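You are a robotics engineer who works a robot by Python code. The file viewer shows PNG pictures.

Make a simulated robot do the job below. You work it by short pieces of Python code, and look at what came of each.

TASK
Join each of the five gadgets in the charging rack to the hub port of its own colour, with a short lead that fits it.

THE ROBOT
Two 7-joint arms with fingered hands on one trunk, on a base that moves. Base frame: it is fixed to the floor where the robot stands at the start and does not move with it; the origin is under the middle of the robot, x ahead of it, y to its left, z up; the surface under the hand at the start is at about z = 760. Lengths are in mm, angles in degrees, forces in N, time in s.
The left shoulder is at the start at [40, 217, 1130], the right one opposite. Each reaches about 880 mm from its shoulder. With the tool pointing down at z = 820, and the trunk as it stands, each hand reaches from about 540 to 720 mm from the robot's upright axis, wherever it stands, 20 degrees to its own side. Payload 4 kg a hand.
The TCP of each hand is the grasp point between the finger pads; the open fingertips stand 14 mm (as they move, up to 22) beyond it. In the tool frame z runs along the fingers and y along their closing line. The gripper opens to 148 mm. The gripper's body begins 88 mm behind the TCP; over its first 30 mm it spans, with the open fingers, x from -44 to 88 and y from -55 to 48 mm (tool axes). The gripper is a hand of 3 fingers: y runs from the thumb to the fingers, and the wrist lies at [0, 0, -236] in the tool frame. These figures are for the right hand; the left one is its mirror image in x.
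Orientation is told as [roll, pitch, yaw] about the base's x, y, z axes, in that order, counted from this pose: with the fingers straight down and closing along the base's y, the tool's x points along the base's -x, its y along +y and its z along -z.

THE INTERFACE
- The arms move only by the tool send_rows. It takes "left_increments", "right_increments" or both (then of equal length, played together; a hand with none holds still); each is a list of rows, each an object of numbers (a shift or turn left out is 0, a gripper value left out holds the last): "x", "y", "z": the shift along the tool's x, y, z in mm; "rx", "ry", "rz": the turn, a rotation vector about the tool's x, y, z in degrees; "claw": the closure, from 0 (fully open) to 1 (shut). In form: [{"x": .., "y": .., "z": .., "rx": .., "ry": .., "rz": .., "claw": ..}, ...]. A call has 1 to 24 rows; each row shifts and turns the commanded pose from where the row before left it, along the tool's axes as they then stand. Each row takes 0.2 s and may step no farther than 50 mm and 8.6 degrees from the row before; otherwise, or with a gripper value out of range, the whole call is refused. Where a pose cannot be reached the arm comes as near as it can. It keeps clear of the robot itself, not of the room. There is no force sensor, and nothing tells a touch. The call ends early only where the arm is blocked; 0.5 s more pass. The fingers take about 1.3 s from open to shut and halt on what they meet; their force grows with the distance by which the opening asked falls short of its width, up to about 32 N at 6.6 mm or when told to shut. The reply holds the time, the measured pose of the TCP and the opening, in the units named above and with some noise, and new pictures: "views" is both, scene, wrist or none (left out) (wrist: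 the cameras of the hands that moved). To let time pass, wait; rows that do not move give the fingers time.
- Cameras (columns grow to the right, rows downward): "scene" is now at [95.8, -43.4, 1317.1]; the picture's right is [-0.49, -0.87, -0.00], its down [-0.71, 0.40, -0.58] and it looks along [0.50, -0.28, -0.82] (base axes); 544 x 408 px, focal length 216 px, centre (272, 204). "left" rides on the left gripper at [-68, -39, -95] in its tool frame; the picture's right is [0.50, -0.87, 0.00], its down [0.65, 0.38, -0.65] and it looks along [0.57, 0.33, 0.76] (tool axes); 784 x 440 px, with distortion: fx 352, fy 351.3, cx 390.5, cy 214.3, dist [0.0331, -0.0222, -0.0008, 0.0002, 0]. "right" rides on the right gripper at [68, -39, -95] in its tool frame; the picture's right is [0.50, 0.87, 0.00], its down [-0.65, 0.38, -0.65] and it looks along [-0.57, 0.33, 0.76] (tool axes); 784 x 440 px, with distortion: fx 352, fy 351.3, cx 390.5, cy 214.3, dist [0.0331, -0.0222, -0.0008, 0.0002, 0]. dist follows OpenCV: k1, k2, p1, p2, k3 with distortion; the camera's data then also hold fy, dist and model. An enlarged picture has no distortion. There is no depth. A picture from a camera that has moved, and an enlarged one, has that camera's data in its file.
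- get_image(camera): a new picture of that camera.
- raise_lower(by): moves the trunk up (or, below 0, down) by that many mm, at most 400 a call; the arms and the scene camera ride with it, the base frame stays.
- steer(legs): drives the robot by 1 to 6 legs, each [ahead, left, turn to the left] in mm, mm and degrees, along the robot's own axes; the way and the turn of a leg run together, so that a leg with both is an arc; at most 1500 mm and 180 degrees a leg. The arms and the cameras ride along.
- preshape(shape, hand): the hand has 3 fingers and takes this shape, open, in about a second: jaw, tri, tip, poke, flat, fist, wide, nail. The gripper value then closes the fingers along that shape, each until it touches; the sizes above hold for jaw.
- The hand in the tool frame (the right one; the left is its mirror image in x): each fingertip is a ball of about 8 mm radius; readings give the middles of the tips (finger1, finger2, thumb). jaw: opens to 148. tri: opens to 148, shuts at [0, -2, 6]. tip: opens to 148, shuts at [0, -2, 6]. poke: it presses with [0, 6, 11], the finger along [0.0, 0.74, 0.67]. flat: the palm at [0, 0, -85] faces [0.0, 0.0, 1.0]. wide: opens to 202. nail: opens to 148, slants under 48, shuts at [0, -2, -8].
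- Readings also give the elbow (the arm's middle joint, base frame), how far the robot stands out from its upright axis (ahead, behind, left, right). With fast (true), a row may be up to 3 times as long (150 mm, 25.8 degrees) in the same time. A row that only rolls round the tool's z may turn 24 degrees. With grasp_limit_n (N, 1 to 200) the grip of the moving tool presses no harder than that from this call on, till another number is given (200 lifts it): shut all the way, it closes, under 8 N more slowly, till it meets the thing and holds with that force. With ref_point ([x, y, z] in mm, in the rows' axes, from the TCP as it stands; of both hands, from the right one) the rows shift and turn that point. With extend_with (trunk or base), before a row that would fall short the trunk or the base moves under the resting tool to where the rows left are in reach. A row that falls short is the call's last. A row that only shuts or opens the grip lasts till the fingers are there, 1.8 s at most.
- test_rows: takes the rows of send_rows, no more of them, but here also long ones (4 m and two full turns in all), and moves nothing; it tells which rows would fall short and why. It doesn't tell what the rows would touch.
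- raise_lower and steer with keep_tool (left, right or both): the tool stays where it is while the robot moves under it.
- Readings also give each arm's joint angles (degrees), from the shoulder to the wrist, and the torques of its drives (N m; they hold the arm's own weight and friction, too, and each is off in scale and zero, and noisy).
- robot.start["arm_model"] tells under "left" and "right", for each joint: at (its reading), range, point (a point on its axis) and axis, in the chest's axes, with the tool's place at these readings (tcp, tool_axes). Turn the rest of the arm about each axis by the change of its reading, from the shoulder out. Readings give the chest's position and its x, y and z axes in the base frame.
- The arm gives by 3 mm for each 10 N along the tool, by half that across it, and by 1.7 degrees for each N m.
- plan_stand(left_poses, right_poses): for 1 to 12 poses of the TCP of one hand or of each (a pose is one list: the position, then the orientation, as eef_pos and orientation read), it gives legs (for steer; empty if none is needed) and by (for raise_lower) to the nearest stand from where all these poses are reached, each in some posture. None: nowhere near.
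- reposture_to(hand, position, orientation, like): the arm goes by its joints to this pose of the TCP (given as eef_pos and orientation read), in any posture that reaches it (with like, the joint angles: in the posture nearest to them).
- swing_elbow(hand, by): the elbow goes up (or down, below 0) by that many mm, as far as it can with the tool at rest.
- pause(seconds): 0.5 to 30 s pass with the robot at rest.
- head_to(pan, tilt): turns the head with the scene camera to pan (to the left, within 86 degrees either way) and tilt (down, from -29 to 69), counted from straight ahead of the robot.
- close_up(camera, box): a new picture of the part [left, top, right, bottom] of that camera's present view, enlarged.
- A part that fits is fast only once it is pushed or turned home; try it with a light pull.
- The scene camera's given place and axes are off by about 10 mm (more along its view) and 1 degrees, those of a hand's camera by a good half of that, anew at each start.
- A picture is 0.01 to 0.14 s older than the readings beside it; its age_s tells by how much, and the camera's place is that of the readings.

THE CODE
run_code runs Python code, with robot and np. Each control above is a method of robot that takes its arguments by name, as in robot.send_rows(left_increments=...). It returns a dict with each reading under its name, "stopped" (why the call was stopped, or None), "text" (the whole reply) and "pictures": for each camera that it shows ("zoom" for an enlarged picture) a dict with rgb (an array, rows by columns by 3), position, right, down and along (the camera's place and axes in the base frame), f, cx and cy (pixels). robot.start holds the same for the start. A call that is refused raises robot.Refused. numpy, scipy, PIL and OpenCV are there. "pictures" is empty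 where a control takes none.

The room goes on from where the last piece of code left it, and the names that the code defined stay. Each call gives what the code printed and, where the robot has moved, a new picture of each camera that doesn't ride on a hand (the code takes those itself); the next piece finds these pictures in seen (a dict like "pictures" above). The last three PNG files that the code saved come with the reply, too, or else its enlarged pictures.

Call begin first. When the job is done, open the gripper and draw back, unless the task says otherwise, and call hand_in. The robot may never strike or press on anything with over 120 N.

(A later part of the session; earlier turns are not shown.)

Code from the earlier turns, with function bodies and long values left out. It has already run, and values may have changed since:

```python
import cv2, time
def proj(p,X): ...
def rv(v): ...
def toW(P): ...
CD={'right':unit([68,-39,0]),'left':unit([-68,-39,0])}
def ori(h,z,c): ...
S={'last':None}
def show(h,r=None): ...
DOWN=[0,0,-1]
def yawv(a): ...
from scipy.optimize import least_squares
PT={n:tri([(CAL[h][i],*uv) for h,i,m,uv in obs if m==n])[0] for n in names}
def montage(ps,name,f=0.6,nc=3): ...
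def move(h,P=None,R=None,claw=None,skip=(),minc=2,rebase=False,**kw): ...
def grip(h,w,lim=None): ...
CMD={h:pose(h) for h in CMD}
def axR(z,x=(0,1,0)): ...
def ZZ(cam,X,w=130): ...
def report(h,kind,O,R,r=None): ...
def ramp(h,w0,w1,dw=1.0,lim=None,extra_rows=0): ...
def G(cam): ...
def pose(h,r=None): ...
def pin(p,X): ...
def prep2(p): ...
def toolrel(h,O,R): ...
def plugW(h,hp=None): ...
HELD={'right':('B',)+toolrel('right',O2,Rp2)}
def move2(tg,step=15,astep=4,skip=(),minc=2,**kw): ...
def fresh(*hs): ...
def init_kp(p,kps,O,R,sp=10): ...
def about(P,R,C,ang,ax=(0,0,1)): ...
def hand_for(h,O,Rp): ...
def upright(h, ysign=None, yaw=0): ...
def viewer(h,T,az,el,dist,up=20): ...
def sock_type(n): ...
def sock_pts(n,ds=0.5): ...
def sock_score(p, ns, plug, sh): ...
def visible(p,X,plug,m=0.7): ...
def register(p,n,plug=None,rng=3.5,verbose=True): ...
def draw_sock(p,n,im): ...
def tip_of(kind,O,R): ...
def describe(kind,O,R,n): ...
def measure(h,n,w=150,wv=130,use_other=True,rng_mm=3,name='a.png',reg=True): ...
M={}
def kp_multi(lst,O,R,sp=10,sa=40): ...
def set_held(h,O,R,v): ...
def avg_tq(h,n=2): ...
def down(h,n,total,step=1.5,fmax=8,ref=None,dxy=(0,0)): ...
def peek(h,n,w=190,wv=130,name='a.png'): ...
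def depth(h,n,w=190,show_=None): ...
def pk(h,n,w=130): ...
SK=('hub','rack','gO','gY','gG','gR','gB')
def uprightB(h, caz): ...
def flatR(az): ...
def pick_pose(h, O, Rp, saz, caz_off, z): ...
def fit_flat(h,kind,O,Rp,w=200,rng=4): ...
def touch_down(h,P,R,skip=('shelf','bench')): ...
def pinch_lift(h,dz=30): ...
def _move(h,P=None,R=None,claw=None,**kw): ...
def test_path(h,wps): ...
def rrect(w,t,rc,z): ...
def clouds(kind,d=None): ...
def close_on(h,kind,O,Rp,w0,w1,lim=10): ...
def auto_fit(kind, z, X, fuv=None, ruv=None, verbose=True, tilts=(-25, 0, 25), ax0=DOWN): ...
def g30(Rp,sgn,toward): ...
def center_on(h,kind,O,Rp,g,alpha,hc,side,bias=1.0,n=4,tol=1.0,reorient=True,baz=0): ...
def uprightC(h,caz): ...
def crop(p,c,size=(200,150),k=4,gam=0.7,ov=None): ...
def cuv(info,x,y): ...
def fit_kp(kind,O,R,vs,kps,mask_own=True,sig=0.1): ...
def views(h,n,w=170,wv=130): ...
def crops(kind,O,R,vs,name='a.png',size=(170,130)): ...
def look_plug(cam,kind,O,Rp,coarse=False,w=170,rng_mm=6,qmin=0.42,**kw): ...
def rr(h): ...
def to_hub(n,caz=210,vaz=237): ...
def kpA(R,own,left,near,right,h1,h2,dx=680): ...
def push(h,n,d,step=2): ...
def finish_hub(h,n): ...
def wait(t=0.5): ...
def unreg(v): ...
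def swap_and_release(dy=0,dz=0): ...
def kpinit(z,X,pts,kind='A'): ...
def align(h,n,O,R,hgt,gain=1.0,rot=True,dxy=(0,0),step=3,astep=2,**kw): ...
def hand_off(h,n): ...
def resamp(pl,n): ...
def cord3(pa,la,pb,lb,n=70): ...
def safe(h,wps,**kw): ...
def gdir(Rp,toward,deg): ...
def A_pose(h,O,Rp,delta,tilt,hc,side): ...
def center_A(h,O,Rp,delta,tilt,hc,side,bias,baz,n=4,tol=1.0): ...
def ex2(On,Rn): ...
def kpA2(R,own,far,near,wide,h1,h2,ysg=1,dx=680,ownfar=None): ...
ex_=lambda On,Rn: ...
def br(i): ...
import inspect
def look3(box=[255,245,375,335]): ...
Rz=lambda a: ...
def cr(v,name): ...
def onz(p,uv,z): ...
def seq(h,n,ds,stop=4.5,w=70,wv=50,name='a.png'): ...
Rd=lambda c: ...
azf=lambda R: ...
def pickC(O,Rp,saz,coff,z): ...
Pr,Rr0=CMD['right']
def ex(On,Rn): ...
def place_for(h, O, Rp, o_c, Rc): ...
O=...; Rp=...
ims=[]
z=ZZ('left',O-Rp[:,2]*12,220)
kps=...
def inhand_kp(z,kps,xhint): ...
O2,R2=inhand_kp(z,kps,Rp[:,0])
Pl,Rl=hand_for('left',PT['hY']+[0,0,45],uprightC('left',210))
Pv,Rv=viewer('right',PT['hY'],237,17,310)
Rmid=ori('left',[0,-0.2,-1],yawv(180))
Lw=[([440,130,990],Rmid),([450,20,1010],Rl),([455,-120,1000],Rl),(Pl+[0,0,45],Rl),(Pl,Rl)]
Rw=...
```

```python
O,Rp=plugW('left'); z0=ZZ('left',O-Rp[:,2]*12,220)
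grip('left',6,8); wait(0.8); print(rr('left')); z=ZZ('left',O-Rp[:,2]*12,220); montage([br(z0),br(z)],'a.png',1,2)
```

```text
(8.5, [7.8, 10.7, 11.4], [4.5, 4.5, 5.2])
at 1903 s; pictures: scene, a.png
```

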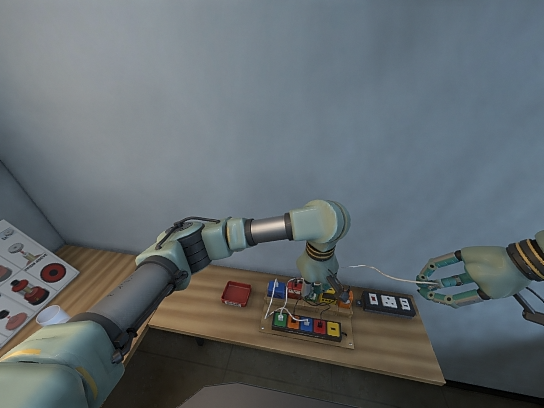

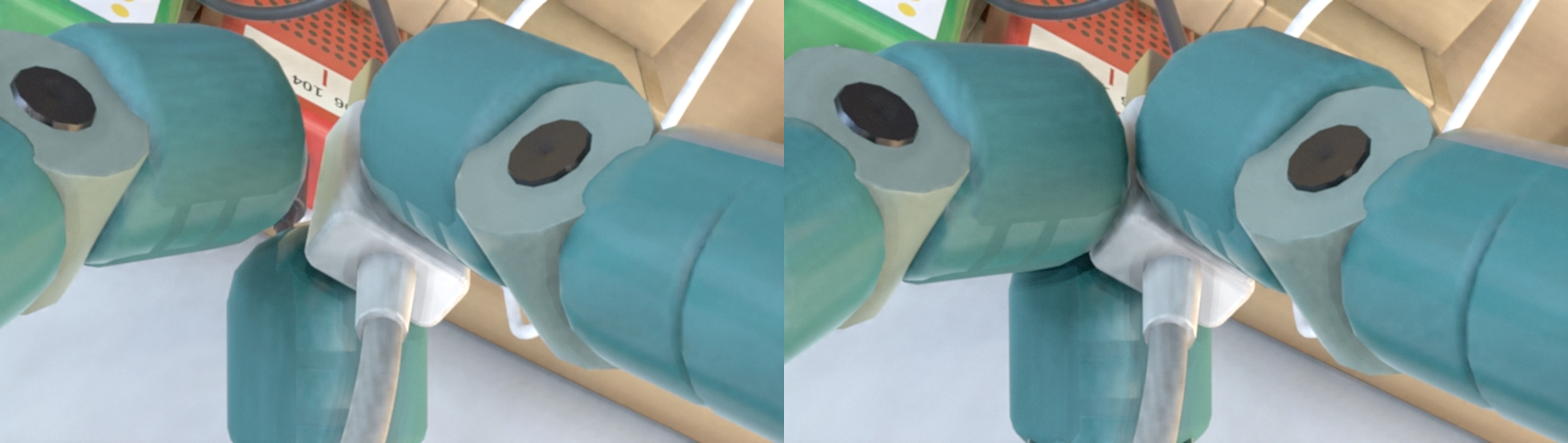

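```python
print(test_path('right',[([405,-330,1060],Rv),(Pv+[10,-25,70],Rv),(Pv,Rv)]))
move2({'left':([457,-128,1000],Rl),'right':([405,-335,1060],Rv)},step=10); print(rr('left'),rr('right'))
print(test_path('left',[(Pl,Rl)]))
move2({'left':(Pl+[0,0,45],Rl),'right':(Pv+[10,-25,70],Rv)},step=8)
move2({'left':(Pl+[0,0,0],Rl),'right':(Pv,Rv)},step=8); wait(0.8); show('left'); show('right')
_=look3([235,240,395,360])
```

```text
every row is in reach
(8.0, [7.8, 10.2, 11.4], [4.5, 4.5, 5.2]) (0.3, [9.1, 5.2, 7.4], [6.9, 5.5, 5.6])
every row is in reach
left P [ 459.  -126.4  861.6] z [ 0.04 -0.03 -1.  ] c [-0.86 -0.52 -0.02] w 8.7 q [  52   -9  -72   68   82 -112   76] stop None
right P [ 368.9 -266.8  891.2] z [ 0.43  0.66 -0.62] c [-0.34 -0.52 -0.79] w 1.0 q [  36   77  -85  114  134   -8 -140] stop None
(8.7, [7.8, 10.9, 11.4], [4.5, 5.1, 5.2]) (1.0, [10.7, 5.1, 7.4], [5.9, 5.2, 5.6])
at 1913 s; pictures: scene, a.png, b.png, c.png
```

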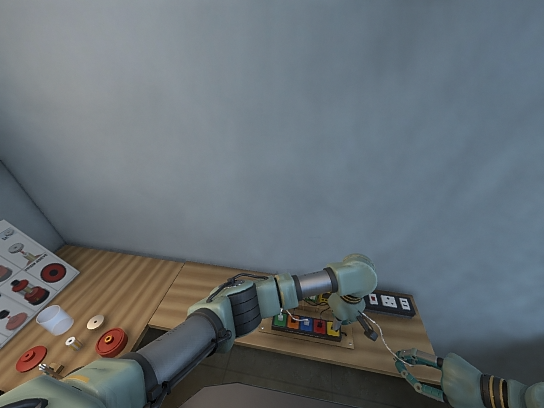

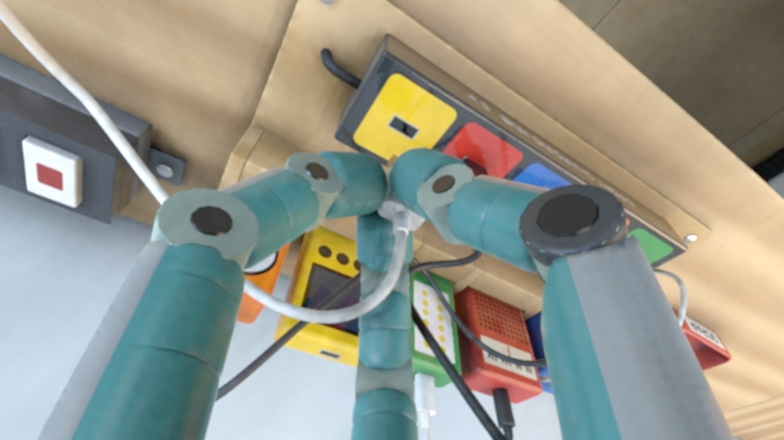

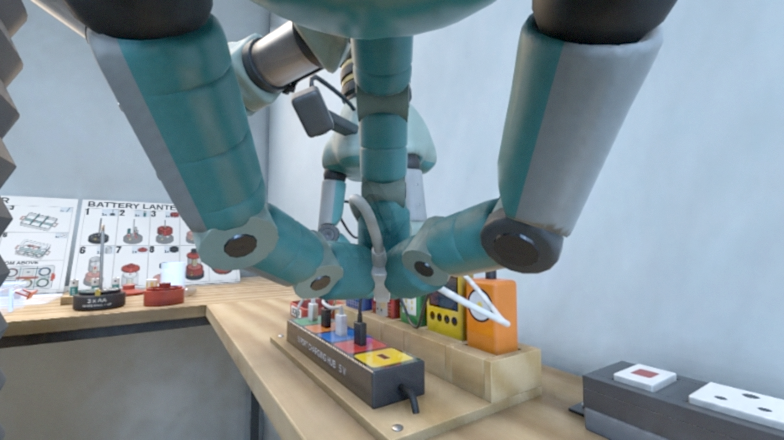

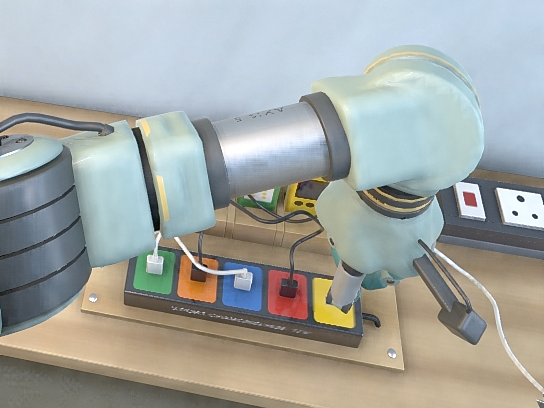

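```python
move('left',CMD['left'][0]+[0,0,-21],step=5,skip=SK); wait(0.3)
vs,O,Rp=views('left','hY',200); crops('A',O,Rp,vs); montage([br(v) for v in vs],'b.png',1,2); print(rr('left'),toW(S['last']['left_elbow']))
```

```text
reg hY [-0.11  0.19] score 78.5 n 24
reg hY [ 0.76 -0.51] score 2.6 n 176
(6.9, [7.8, 11.4, 11.1], [4.5, 4.7, 5.9]) [ 317.21  131.24 1088.5 ]
at 1915 s; pictures: scene, a.png, b.png
```

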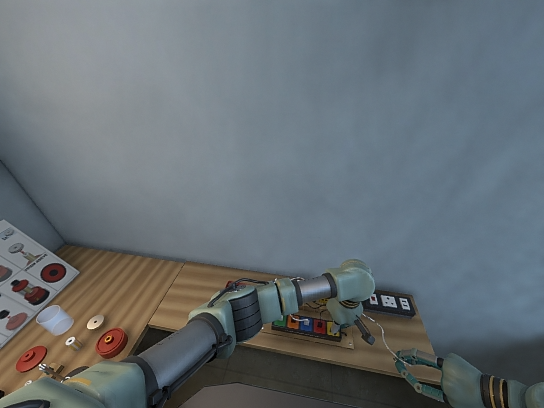

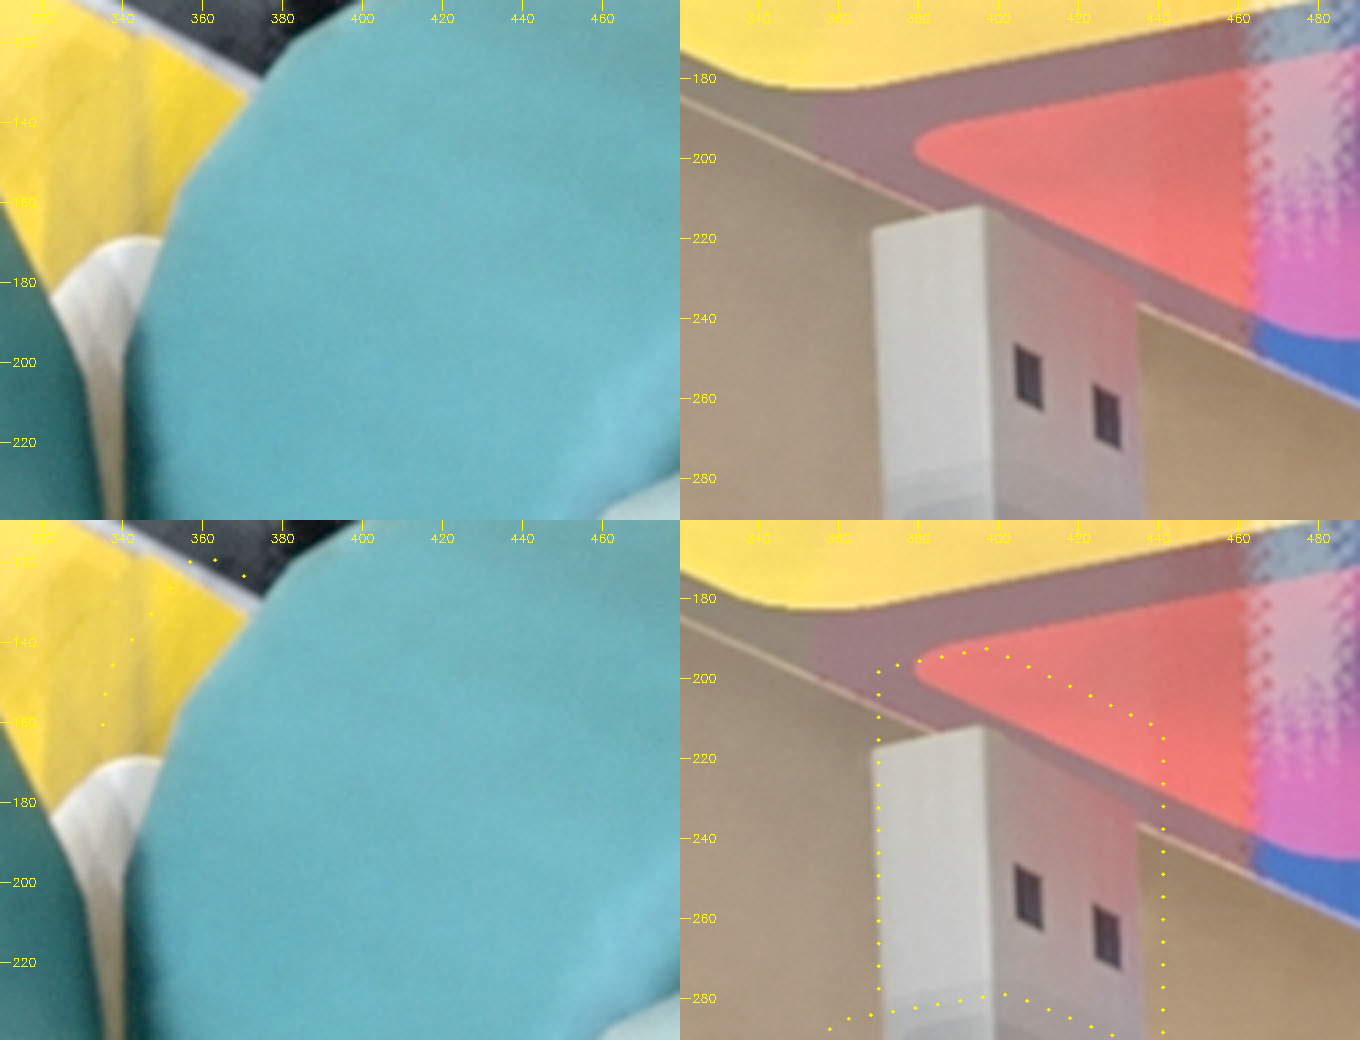

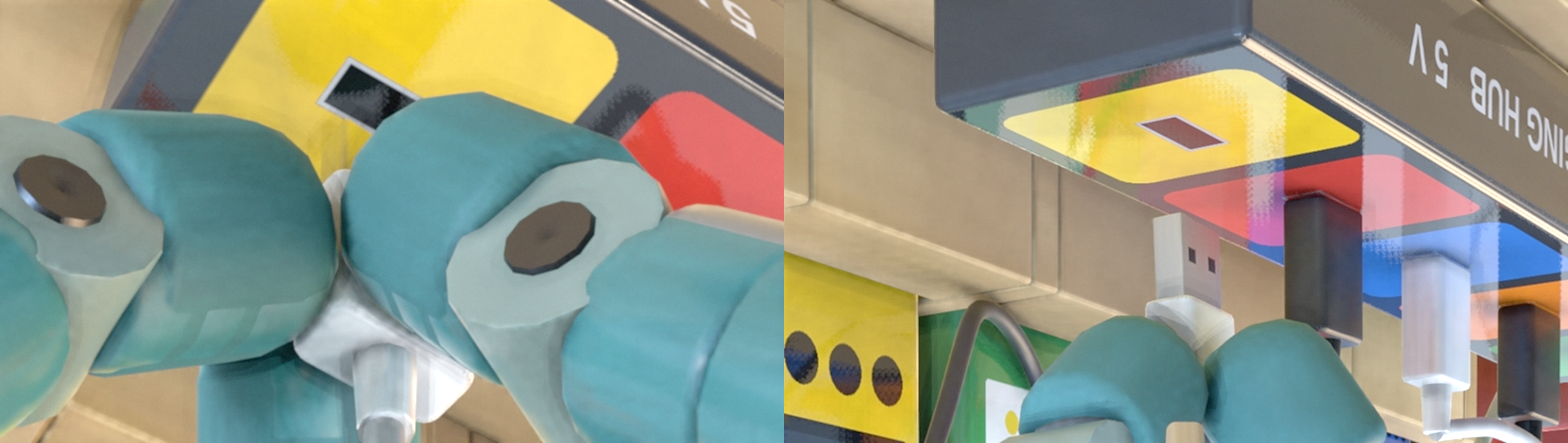

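```python
src=inspect.getsource(register).replace("ns=[m for m in names if m[0]=='h'] if n[0]=='h' else [n]","ns=[n]")
exec(src,globals())
def rereg(v,n,plug):
    q=dict(v); q['position']=v['position']-v['reg']; return register(q,n,plug)
vs=[rereg(v,'hY',('A',O,Rp)) for v in vs]
O1,R1=fit_kp('A',O,Rp,vs,kpA(Rp,(175,32),(873,230),(983,206),(1137,292),(1028,376),(1106,417)),sig=0.07); describe('A',O1,R1,'hY'); crops('A',O1,R1,vs)
```

```text
reg hY [-0.11  0.19] score 78.5 n 24
reg hY [ 0.66 -0.58] score 50.5 n 44
fit [(22, 39), (41, 77)] O [ 459.76 -120.22  823.46] axis [ 0.07  0.02 -1.  ] x [-0.1  -0.99 -0.02]
kp res mm [-0.27  0.15 -0.08 -0.08  0.15 -0.17 -0.05  0.08  0.16 -0.06  0.07  0.07]
tip-socket [-1.32 -1.08 13.37] lean(x,y) [4.2 0.9] yaw -5.3
at 1915 s; pictures: a.png
```

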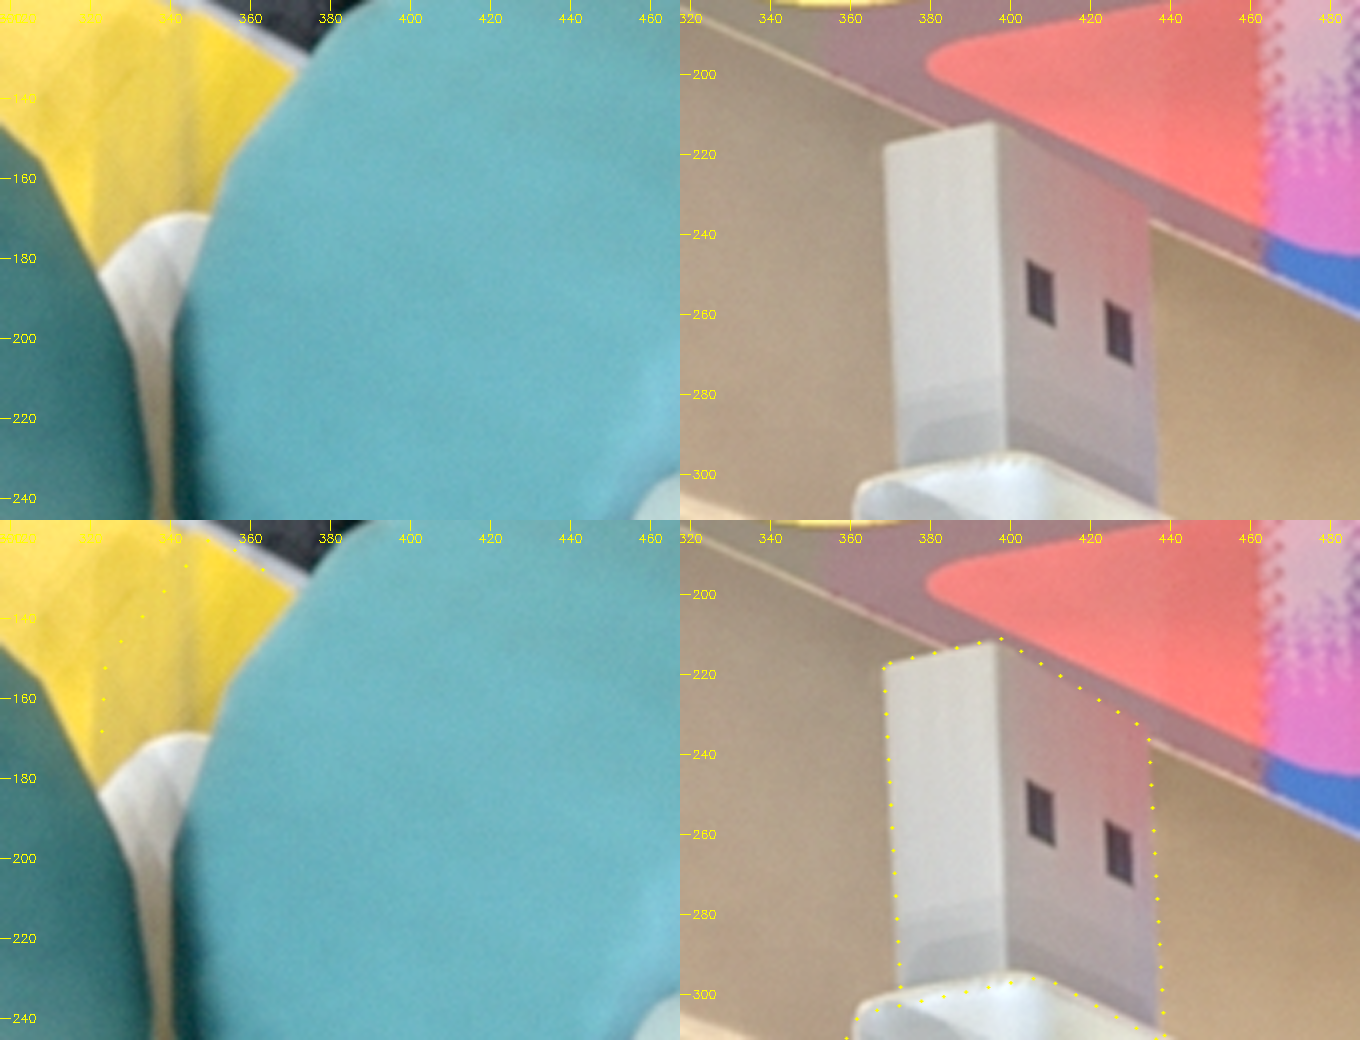

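```python
def enh(v,c,size=(110,110),sc=6):
    im=cv2.GaussianBlur(v['rgb'].astype(np.float32),(0,0),1.2); x0,y0=int(c[0]-size[0]/2),int(c[1]-size[1]/2)
    sub=im[max(0,y0):y0+size[1],max(0,x0):x0+size[0]].reshape(-1,3); yl=sub[(sub[:,0]>1.4*sub[:,2])]
    if len(yl)<50: yl=sub
    lo,hi=np.percentile(yl,3,0),np.percentile(yl,97,0); o=np.clip((im-lo)/(hi-lo)*200+25,0,255).astype(np.uint8)
    return crop(dict(v,rgb=o),np.array(c,float),size,sc)[0]
montage([enh(vs[0],(345,150)),crop(dict(vs[0],rgb=br(vs[0])),np.array([385,360.]),(220,165),3)[0]],'a.png',1,2)
```

```text
at 1915 s; pictures: a.png
```

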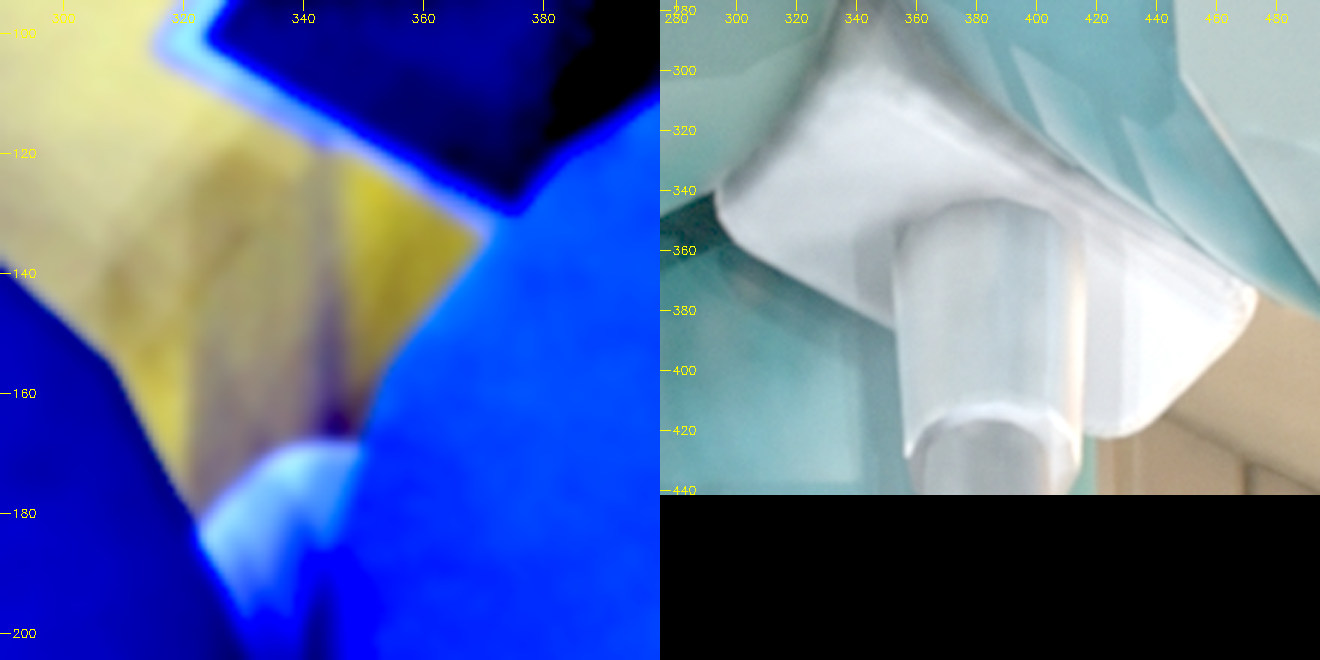

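```python
def kpY(R,own_near,own_far,relief,left,near,right,h1,h2):
    sx=np.sign(R[:,0]@[0,-1,0]); sy=np.sign(R[:,1]@[-1,0,0])
    k0=[((a[0]*sx,a[1]*sy,a[2]),b) for a,b in [((6,2.25,12),own_near),((6,-2.25,12),own_far),((0,0,-29.2),relief)] if b]
    k1=[((a[0]*sx,a[1]*sy,a[2]),b) for a,b in [((6,-2.25,12),left),((6,2.25,12),near),((-6,2.25,12),right),((3.05,2.25,6.8),h1),((-3.05,2.25,6.8),h2)] if b]
    return [k0,k1]
O1,R1=fit_kp('A',O1,R1,vs,kpY(R1,(344,118),(321,140),(386,434),(368.5,217.5),(396,211.5),(435,233),(407.3,254.5),(427,264.7)),sig=0.09); describe('A',O1,R1,'hY')
set_held('left',O1,R1,vs[0]); report('left','A',O1-vs[0]['reg'],R1)
align('left','hY',O1,R1,3.2); wait(0.3)
vs,O,Rp=views('left','hY',200); crops('A',O,Rp,vs); c0=pin(vs[0],np.array([tip_of('A',O,Rp)]))[0]
montage([enh(vs[0],c0+[-20,0]),crop(dict(vs[0],rgb=br(vs[0])),np.array([385,360.]),(220,165),3)[0]],'b.png',1,2)
```

```text
fit [(12, 40), (33, 77)] O [ 459.5  -120.79  823.63] axis [ 0.06 -0.01 -1.  ] x [-0.1  -0.99 -0.  ]
kp res mm [ 0.17 -0.41 -0.19  0.46  0.02 -0.03 -0.09  0.    0.15 -0.03 -0.07 -0.04  0.15  0.    0.05  0.  ]
tip-socket [-1.79 -1.91 13.51] lean(x,y) [ 3.3 -0.3] yaw -5.2
tips in plug frame [[13.7, -2.1, -13.0], [0.5, -11.1, -12.4], [1.9, 9.1, -11.5]] mean [  5.4  -1.4 -12.3] | tilt 1.6 o [-3.   5.7 17.2] ax [-0.03  0.01  1.  ] x [ 0.6  -0.8   0.02]
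reg hY [-0.36  1.34] score 79.2 n 16
reg hY [ 0.66 -0.58] score 37.0 n 44
at 1917 s; pictures: scene, a.png, b.png
```

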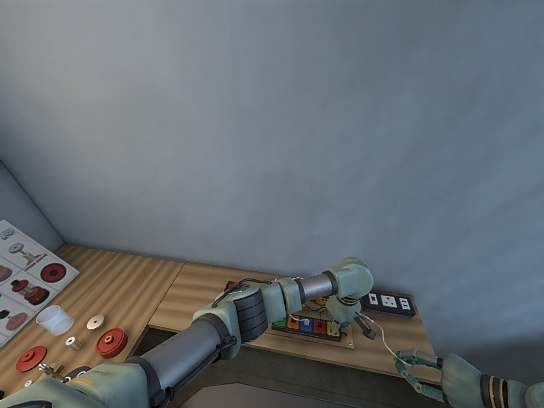

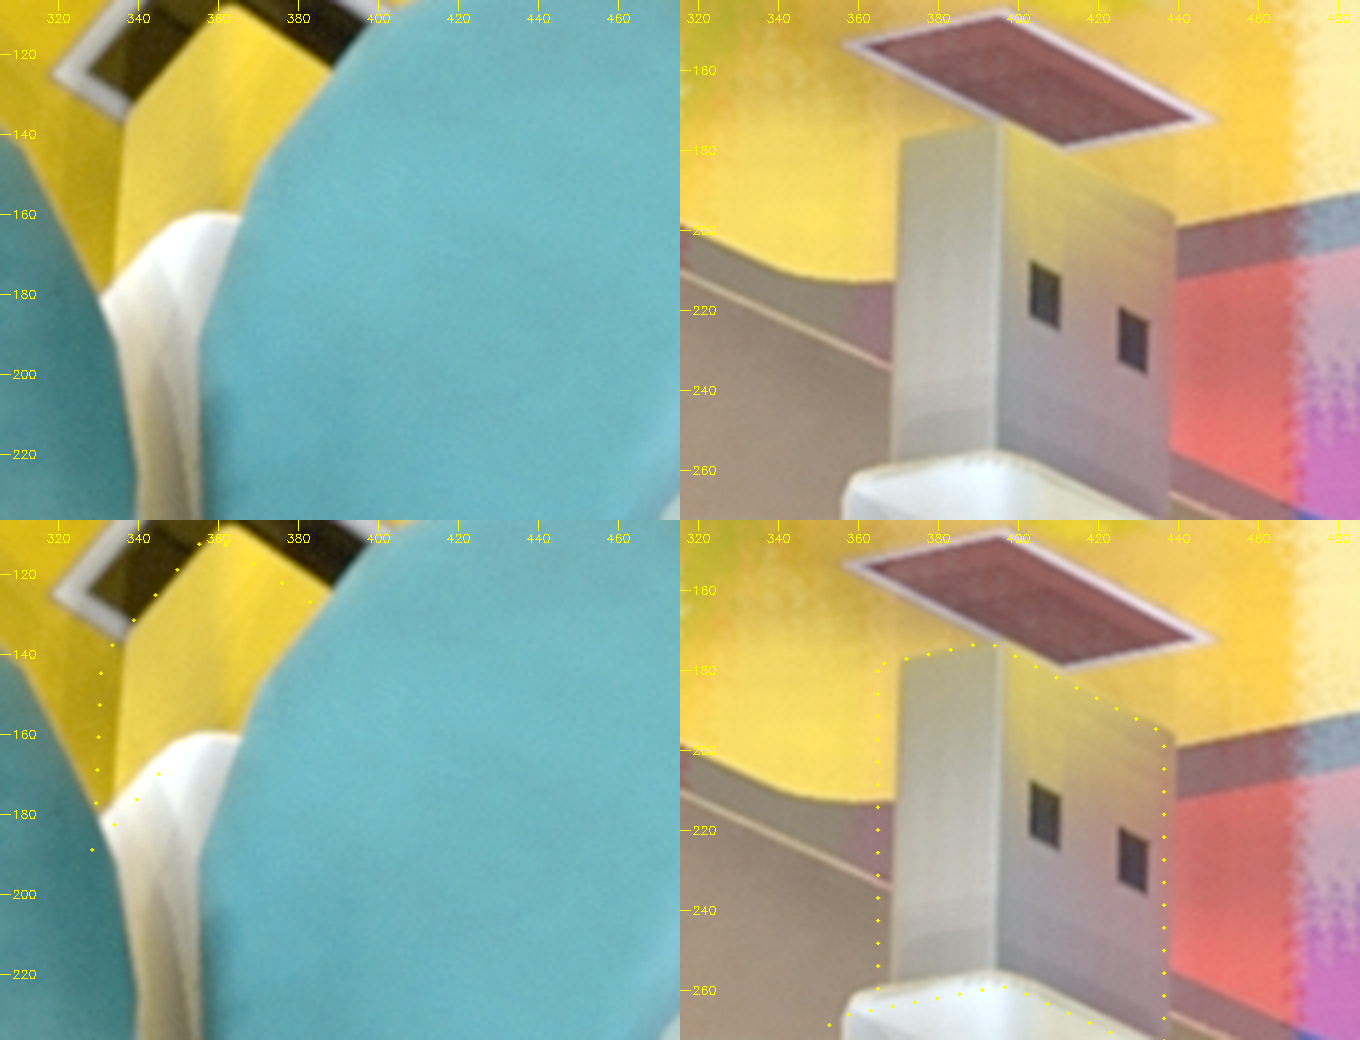

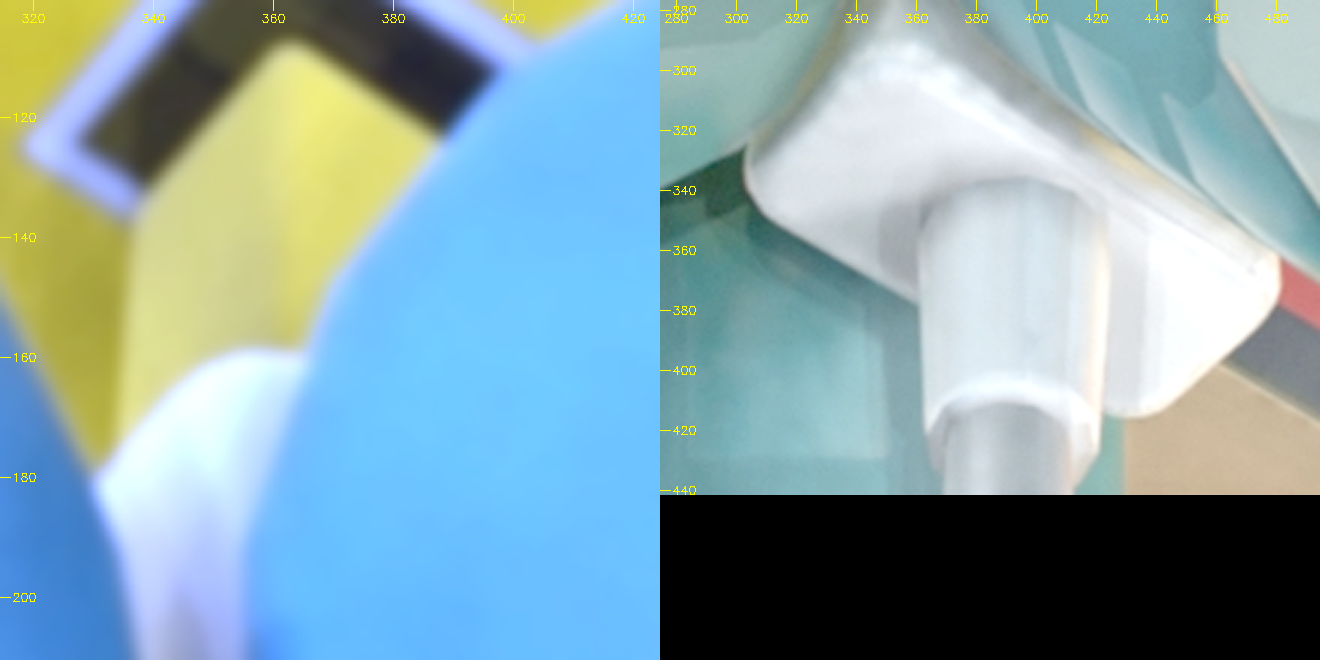

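```python
O1,R1=fit_kp('A',O,Rp,vs,kpY(Rp,(362.5,106),(336.5,135),(393,428),(370.7,177.7),(395,172.5),(439,196),(406.7,216),(428.6,227.7)),sig=0.07); describe('A',O1,R1,'hY'); crops('A',O1,R1,vs); print(rr('left'))
```

```text
fit [(12, 42), (35, 94)] O [ 461.67 -119.33  813.57] axis [-0.01  0.02 -1.  ] x [-0.03 -1.   -0.02]
kp res mm [ 0.01 -0.04 -0.14  0.09  0.01 -0.04 -0.23 -0.07  0.29 -0.06  0.07  0.05  0.05  0.01  0.01  0.  ]
tip-socket [-0.41 -0.17  3.44] lean(x,y) [-0.5  1. ] yaw -1.3
(6.1, [8.4, 11.7, 11.1], [4.0, 5.7, 5.9])
at 1917 s; pictures: a.png
```

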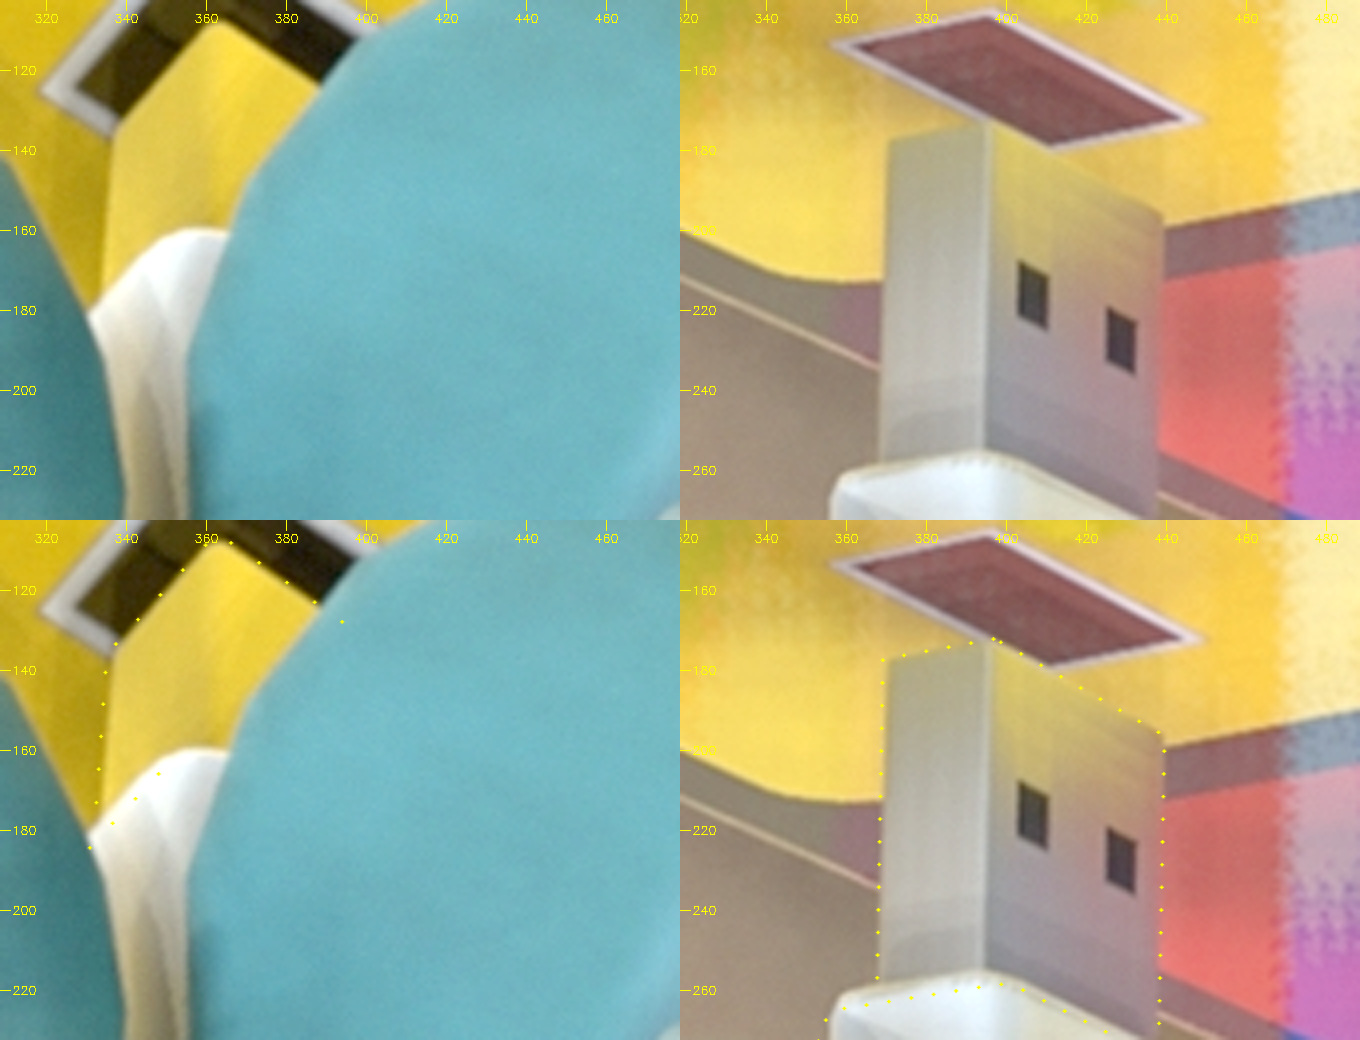

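```python
set_held('left',O1,R1,vs[0]); grip('left',2,10); wait(0.5); print(rr('left'))
align('left','hY',O1,R1,2.4,gain=0.8); wait(0.3)
vs,O,Rp=views('left','hY',200); crops('A',O,Rp,vs); c0=pin(vs[0],np.array([tip_of('A',O,Rp)]))[0]
montage([enh(vs[0],c0+[-20,0]),crop(dict(vs[0],rgb=br(vs[0])),np.array([385,360.]),(220,165),3)[0]],'b.png',1,2); print(rr('left'))
```

```text
(6.0, [8.2, 10.5, 10.5], [4.1, 4.5, 6.3])
reg hY [0.11 0.39] score 85.0 n 14
reg hY [ 0.8  -0.65] score 45.5 n 28
(6.0, [6.8, 10.5, 10.5], [3.8, 4.5, 6.3])
at 1919 s; pictures: scene, a.png, b.png
```

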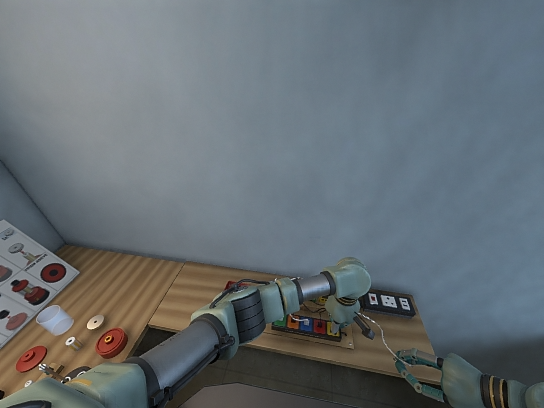

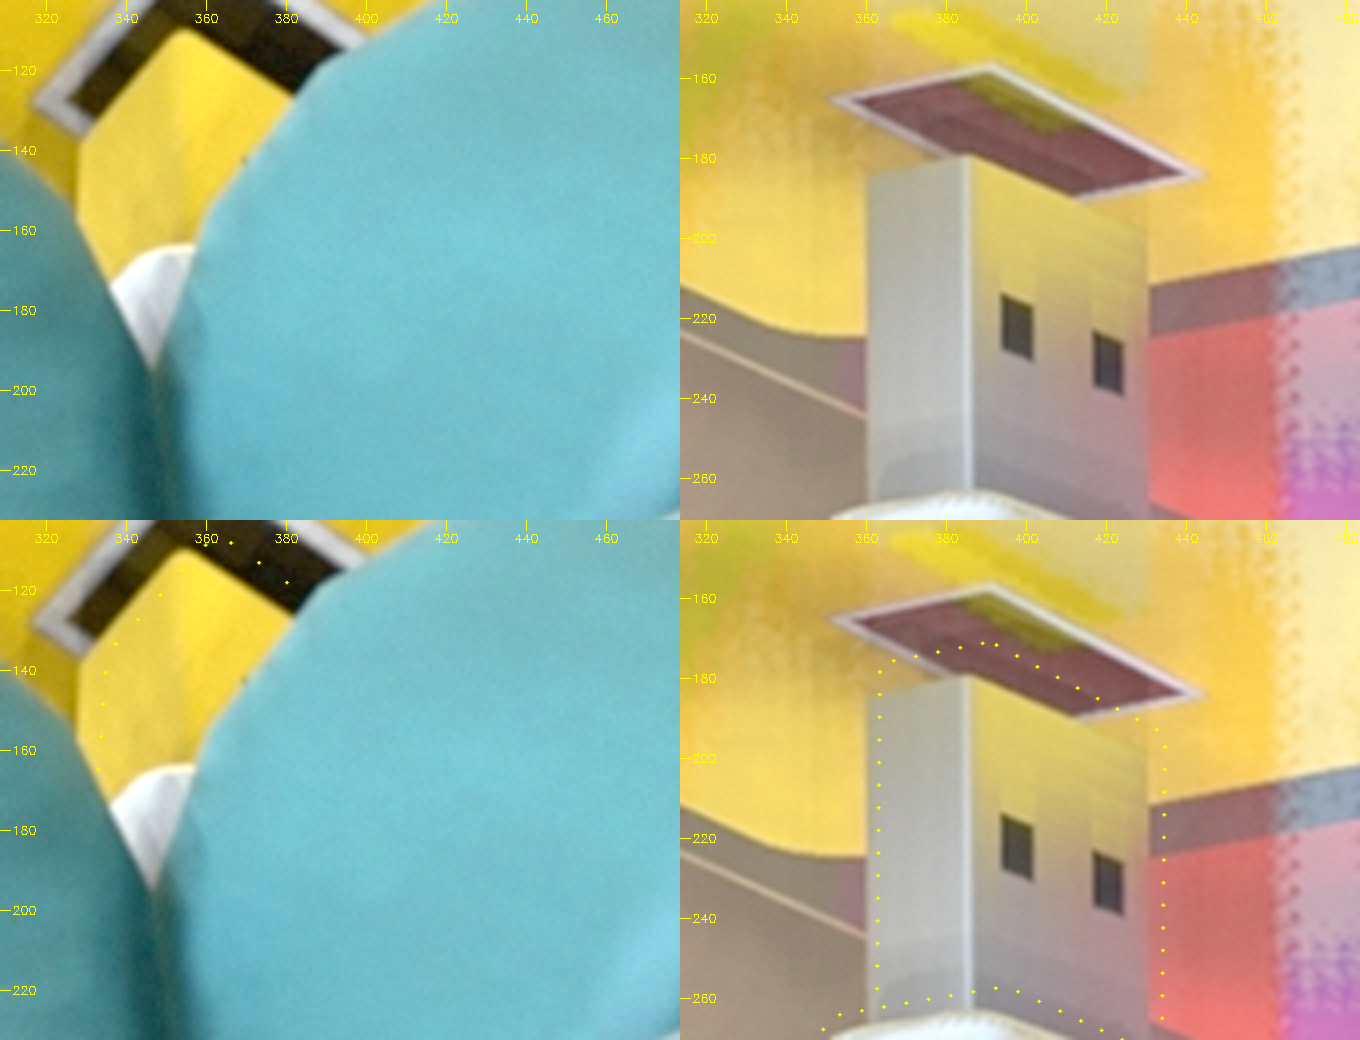

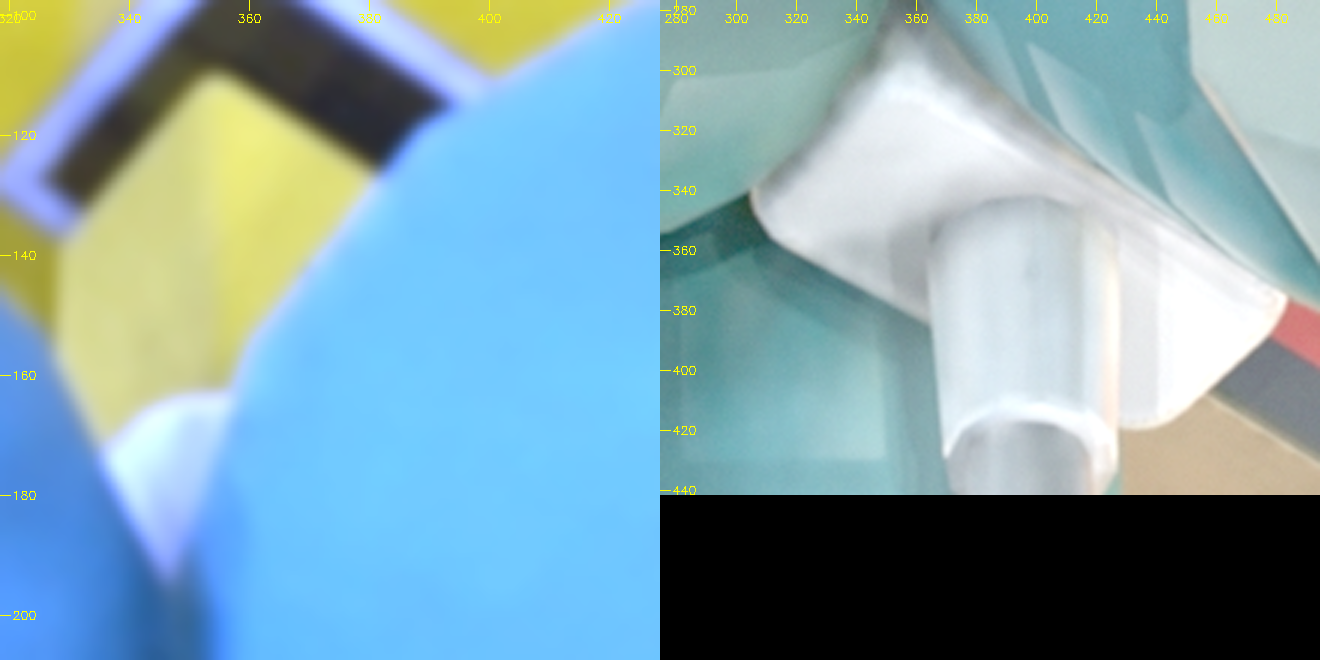

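```python
O1,R1=fit_kp('A',O,Rp,vs,kpY(Rp,(353.7,108),(328,138),(398,432),(360,184.5),(385.5,178.7),(430.5,202),(397.6,222.2),(420.5,231.4)),sig=0.07); describe('A',O1,R1,'hY')
set_held('left',O1,R1,vs[0]); align('left','hY',O1,R1,1.8,gain=0.7)
M['ref']=avg_tq('left')
F=seq('left','hY',[0,2.5,3,3],stop=5,w=110,wv=70)
```

```text
fit [(10, 39), (42, 84)] O [ 462.04 -119.26  812.64] axis [ 0.01 -0.01 -1.  ] x [-0.02 -1.    0.01]
kp res mm [ 0.07 -0.   -0.13  0.09 -0.05 -0.05 -0.13  0.04  0.17  0.01 -0.01 -0.26  0.12 -0.    0.01  0.14]
tip-socket [ 0.25 -0.49  2.51] lean(x,y) [ 0.9 -0.9] yaw -0.5
push 2.5 F [ 0.   0.1 -0.5] (6.0, [6.8, 10.5, 10.5], [3.8, 4.5, 6.3])
push 3 F [ 0.1 -0.   2.6] (5.2, [6.8, 10.5, 10.5], [3.8, 4.5, 6.3])
push 3 F [0.1 0.1 4.6] (5.3, [6.8, 9.8, 10.5], [3.8, 4.7, 6.3])
at 1925 s; pictures: scene, a.png
```

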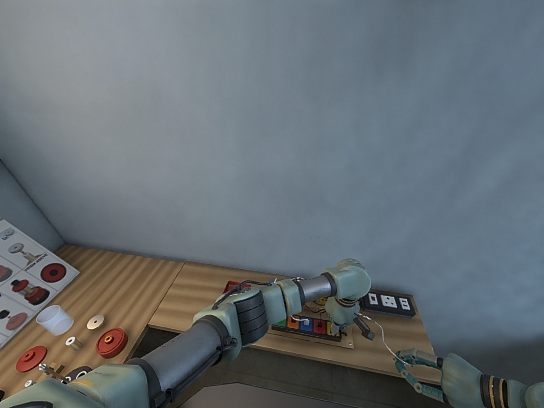

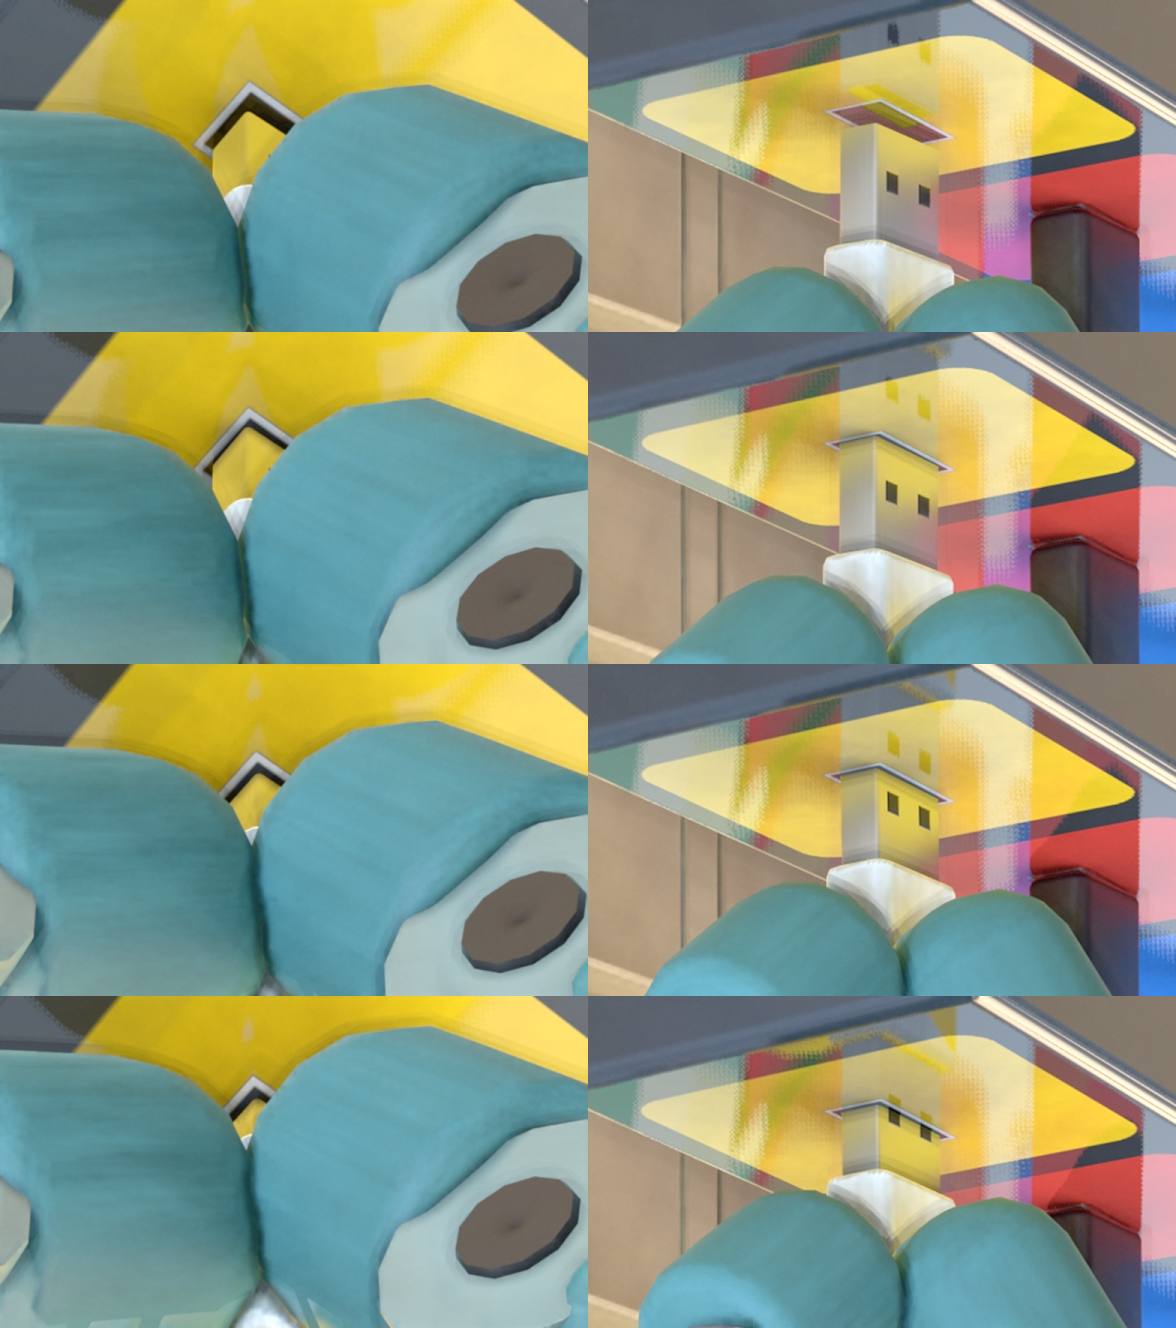

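```python
F=seq('left','hY',[3,2.5],stop=9,w=200,wv=70)
```

```text
push 3 F [ 0.2 -0.2  6. ] (5.3, [6.8, 9.8, 10.5], [3.8, 4.7, 6.3])
push 2.5 F [-0.5 -0.   8.3] (5.3, [6.8, 9.8, 10.5], [3.8, 4.7, 6.3])
at 1927 s; pictures: scene, a.png
```

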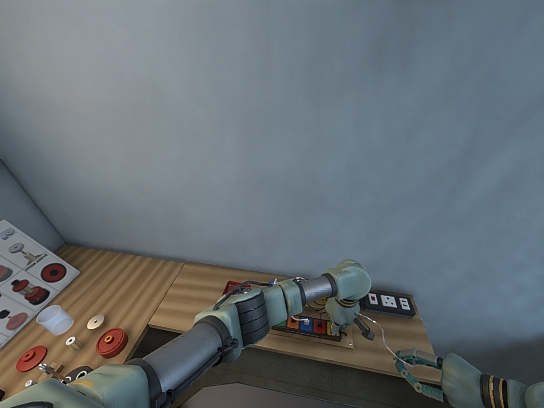

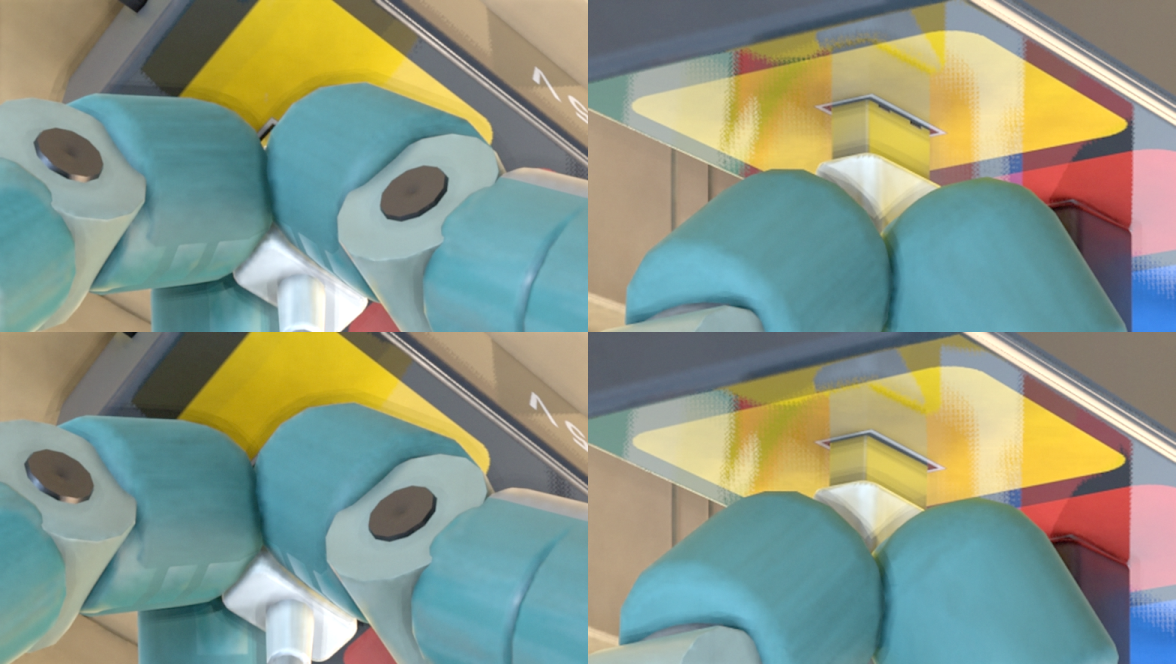

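```python
F=push('left','hY',-4)
ramp('left',4,24,2,lim=10); wait(0.3)
G('left'); e=pose('left')[0]-CMD['left'][0]; dv=vs[0]['reg']; print(e,dv)
Rv0=ori('left',DOWN,yawv(210)); tgt=PT['hY']-dv+[0,0,5.4+21.1+16]
move('left',CMD['left'][0]+[0,0,10],step=3,skip=SK)
move('left',[tgt[0]-e[0],tgt[1]-e[1],CMD['left'][0][2]],Rv0,step=3,skip=SK)
move('left',tgt-e,step=4,skip=SK); wait(0.4); print(pose('left')[0],tgt)
a=peek('left','hY',260,110)
ramp('left',24,5,2,lim=10); wait(0.6); print(rr('left'))
b=(ZZ('left',PT['hY']+[0,0,25],260),ZZ('right',PT['hY']+[0,0,14],110)); montage([br(i) for i in a+b],'a.png',1,2)
```

```text
push -4 F [-0.4 -0.9  0.3] (5.1, [6.8, 9.8, 10.5], [3.8, 4.7, 6.3])
[-1.2   1.2  -0.14] [-0.17 -0.27 -0.25]
[ 462.22 -119.77  840.1 ] [ 462.14 -118.68  840.88]
(4.7, [10.6, 11.0, 10.0], [6.2, 5.6, 5.7])
at 1938 s; pictures: scene, a.png
```

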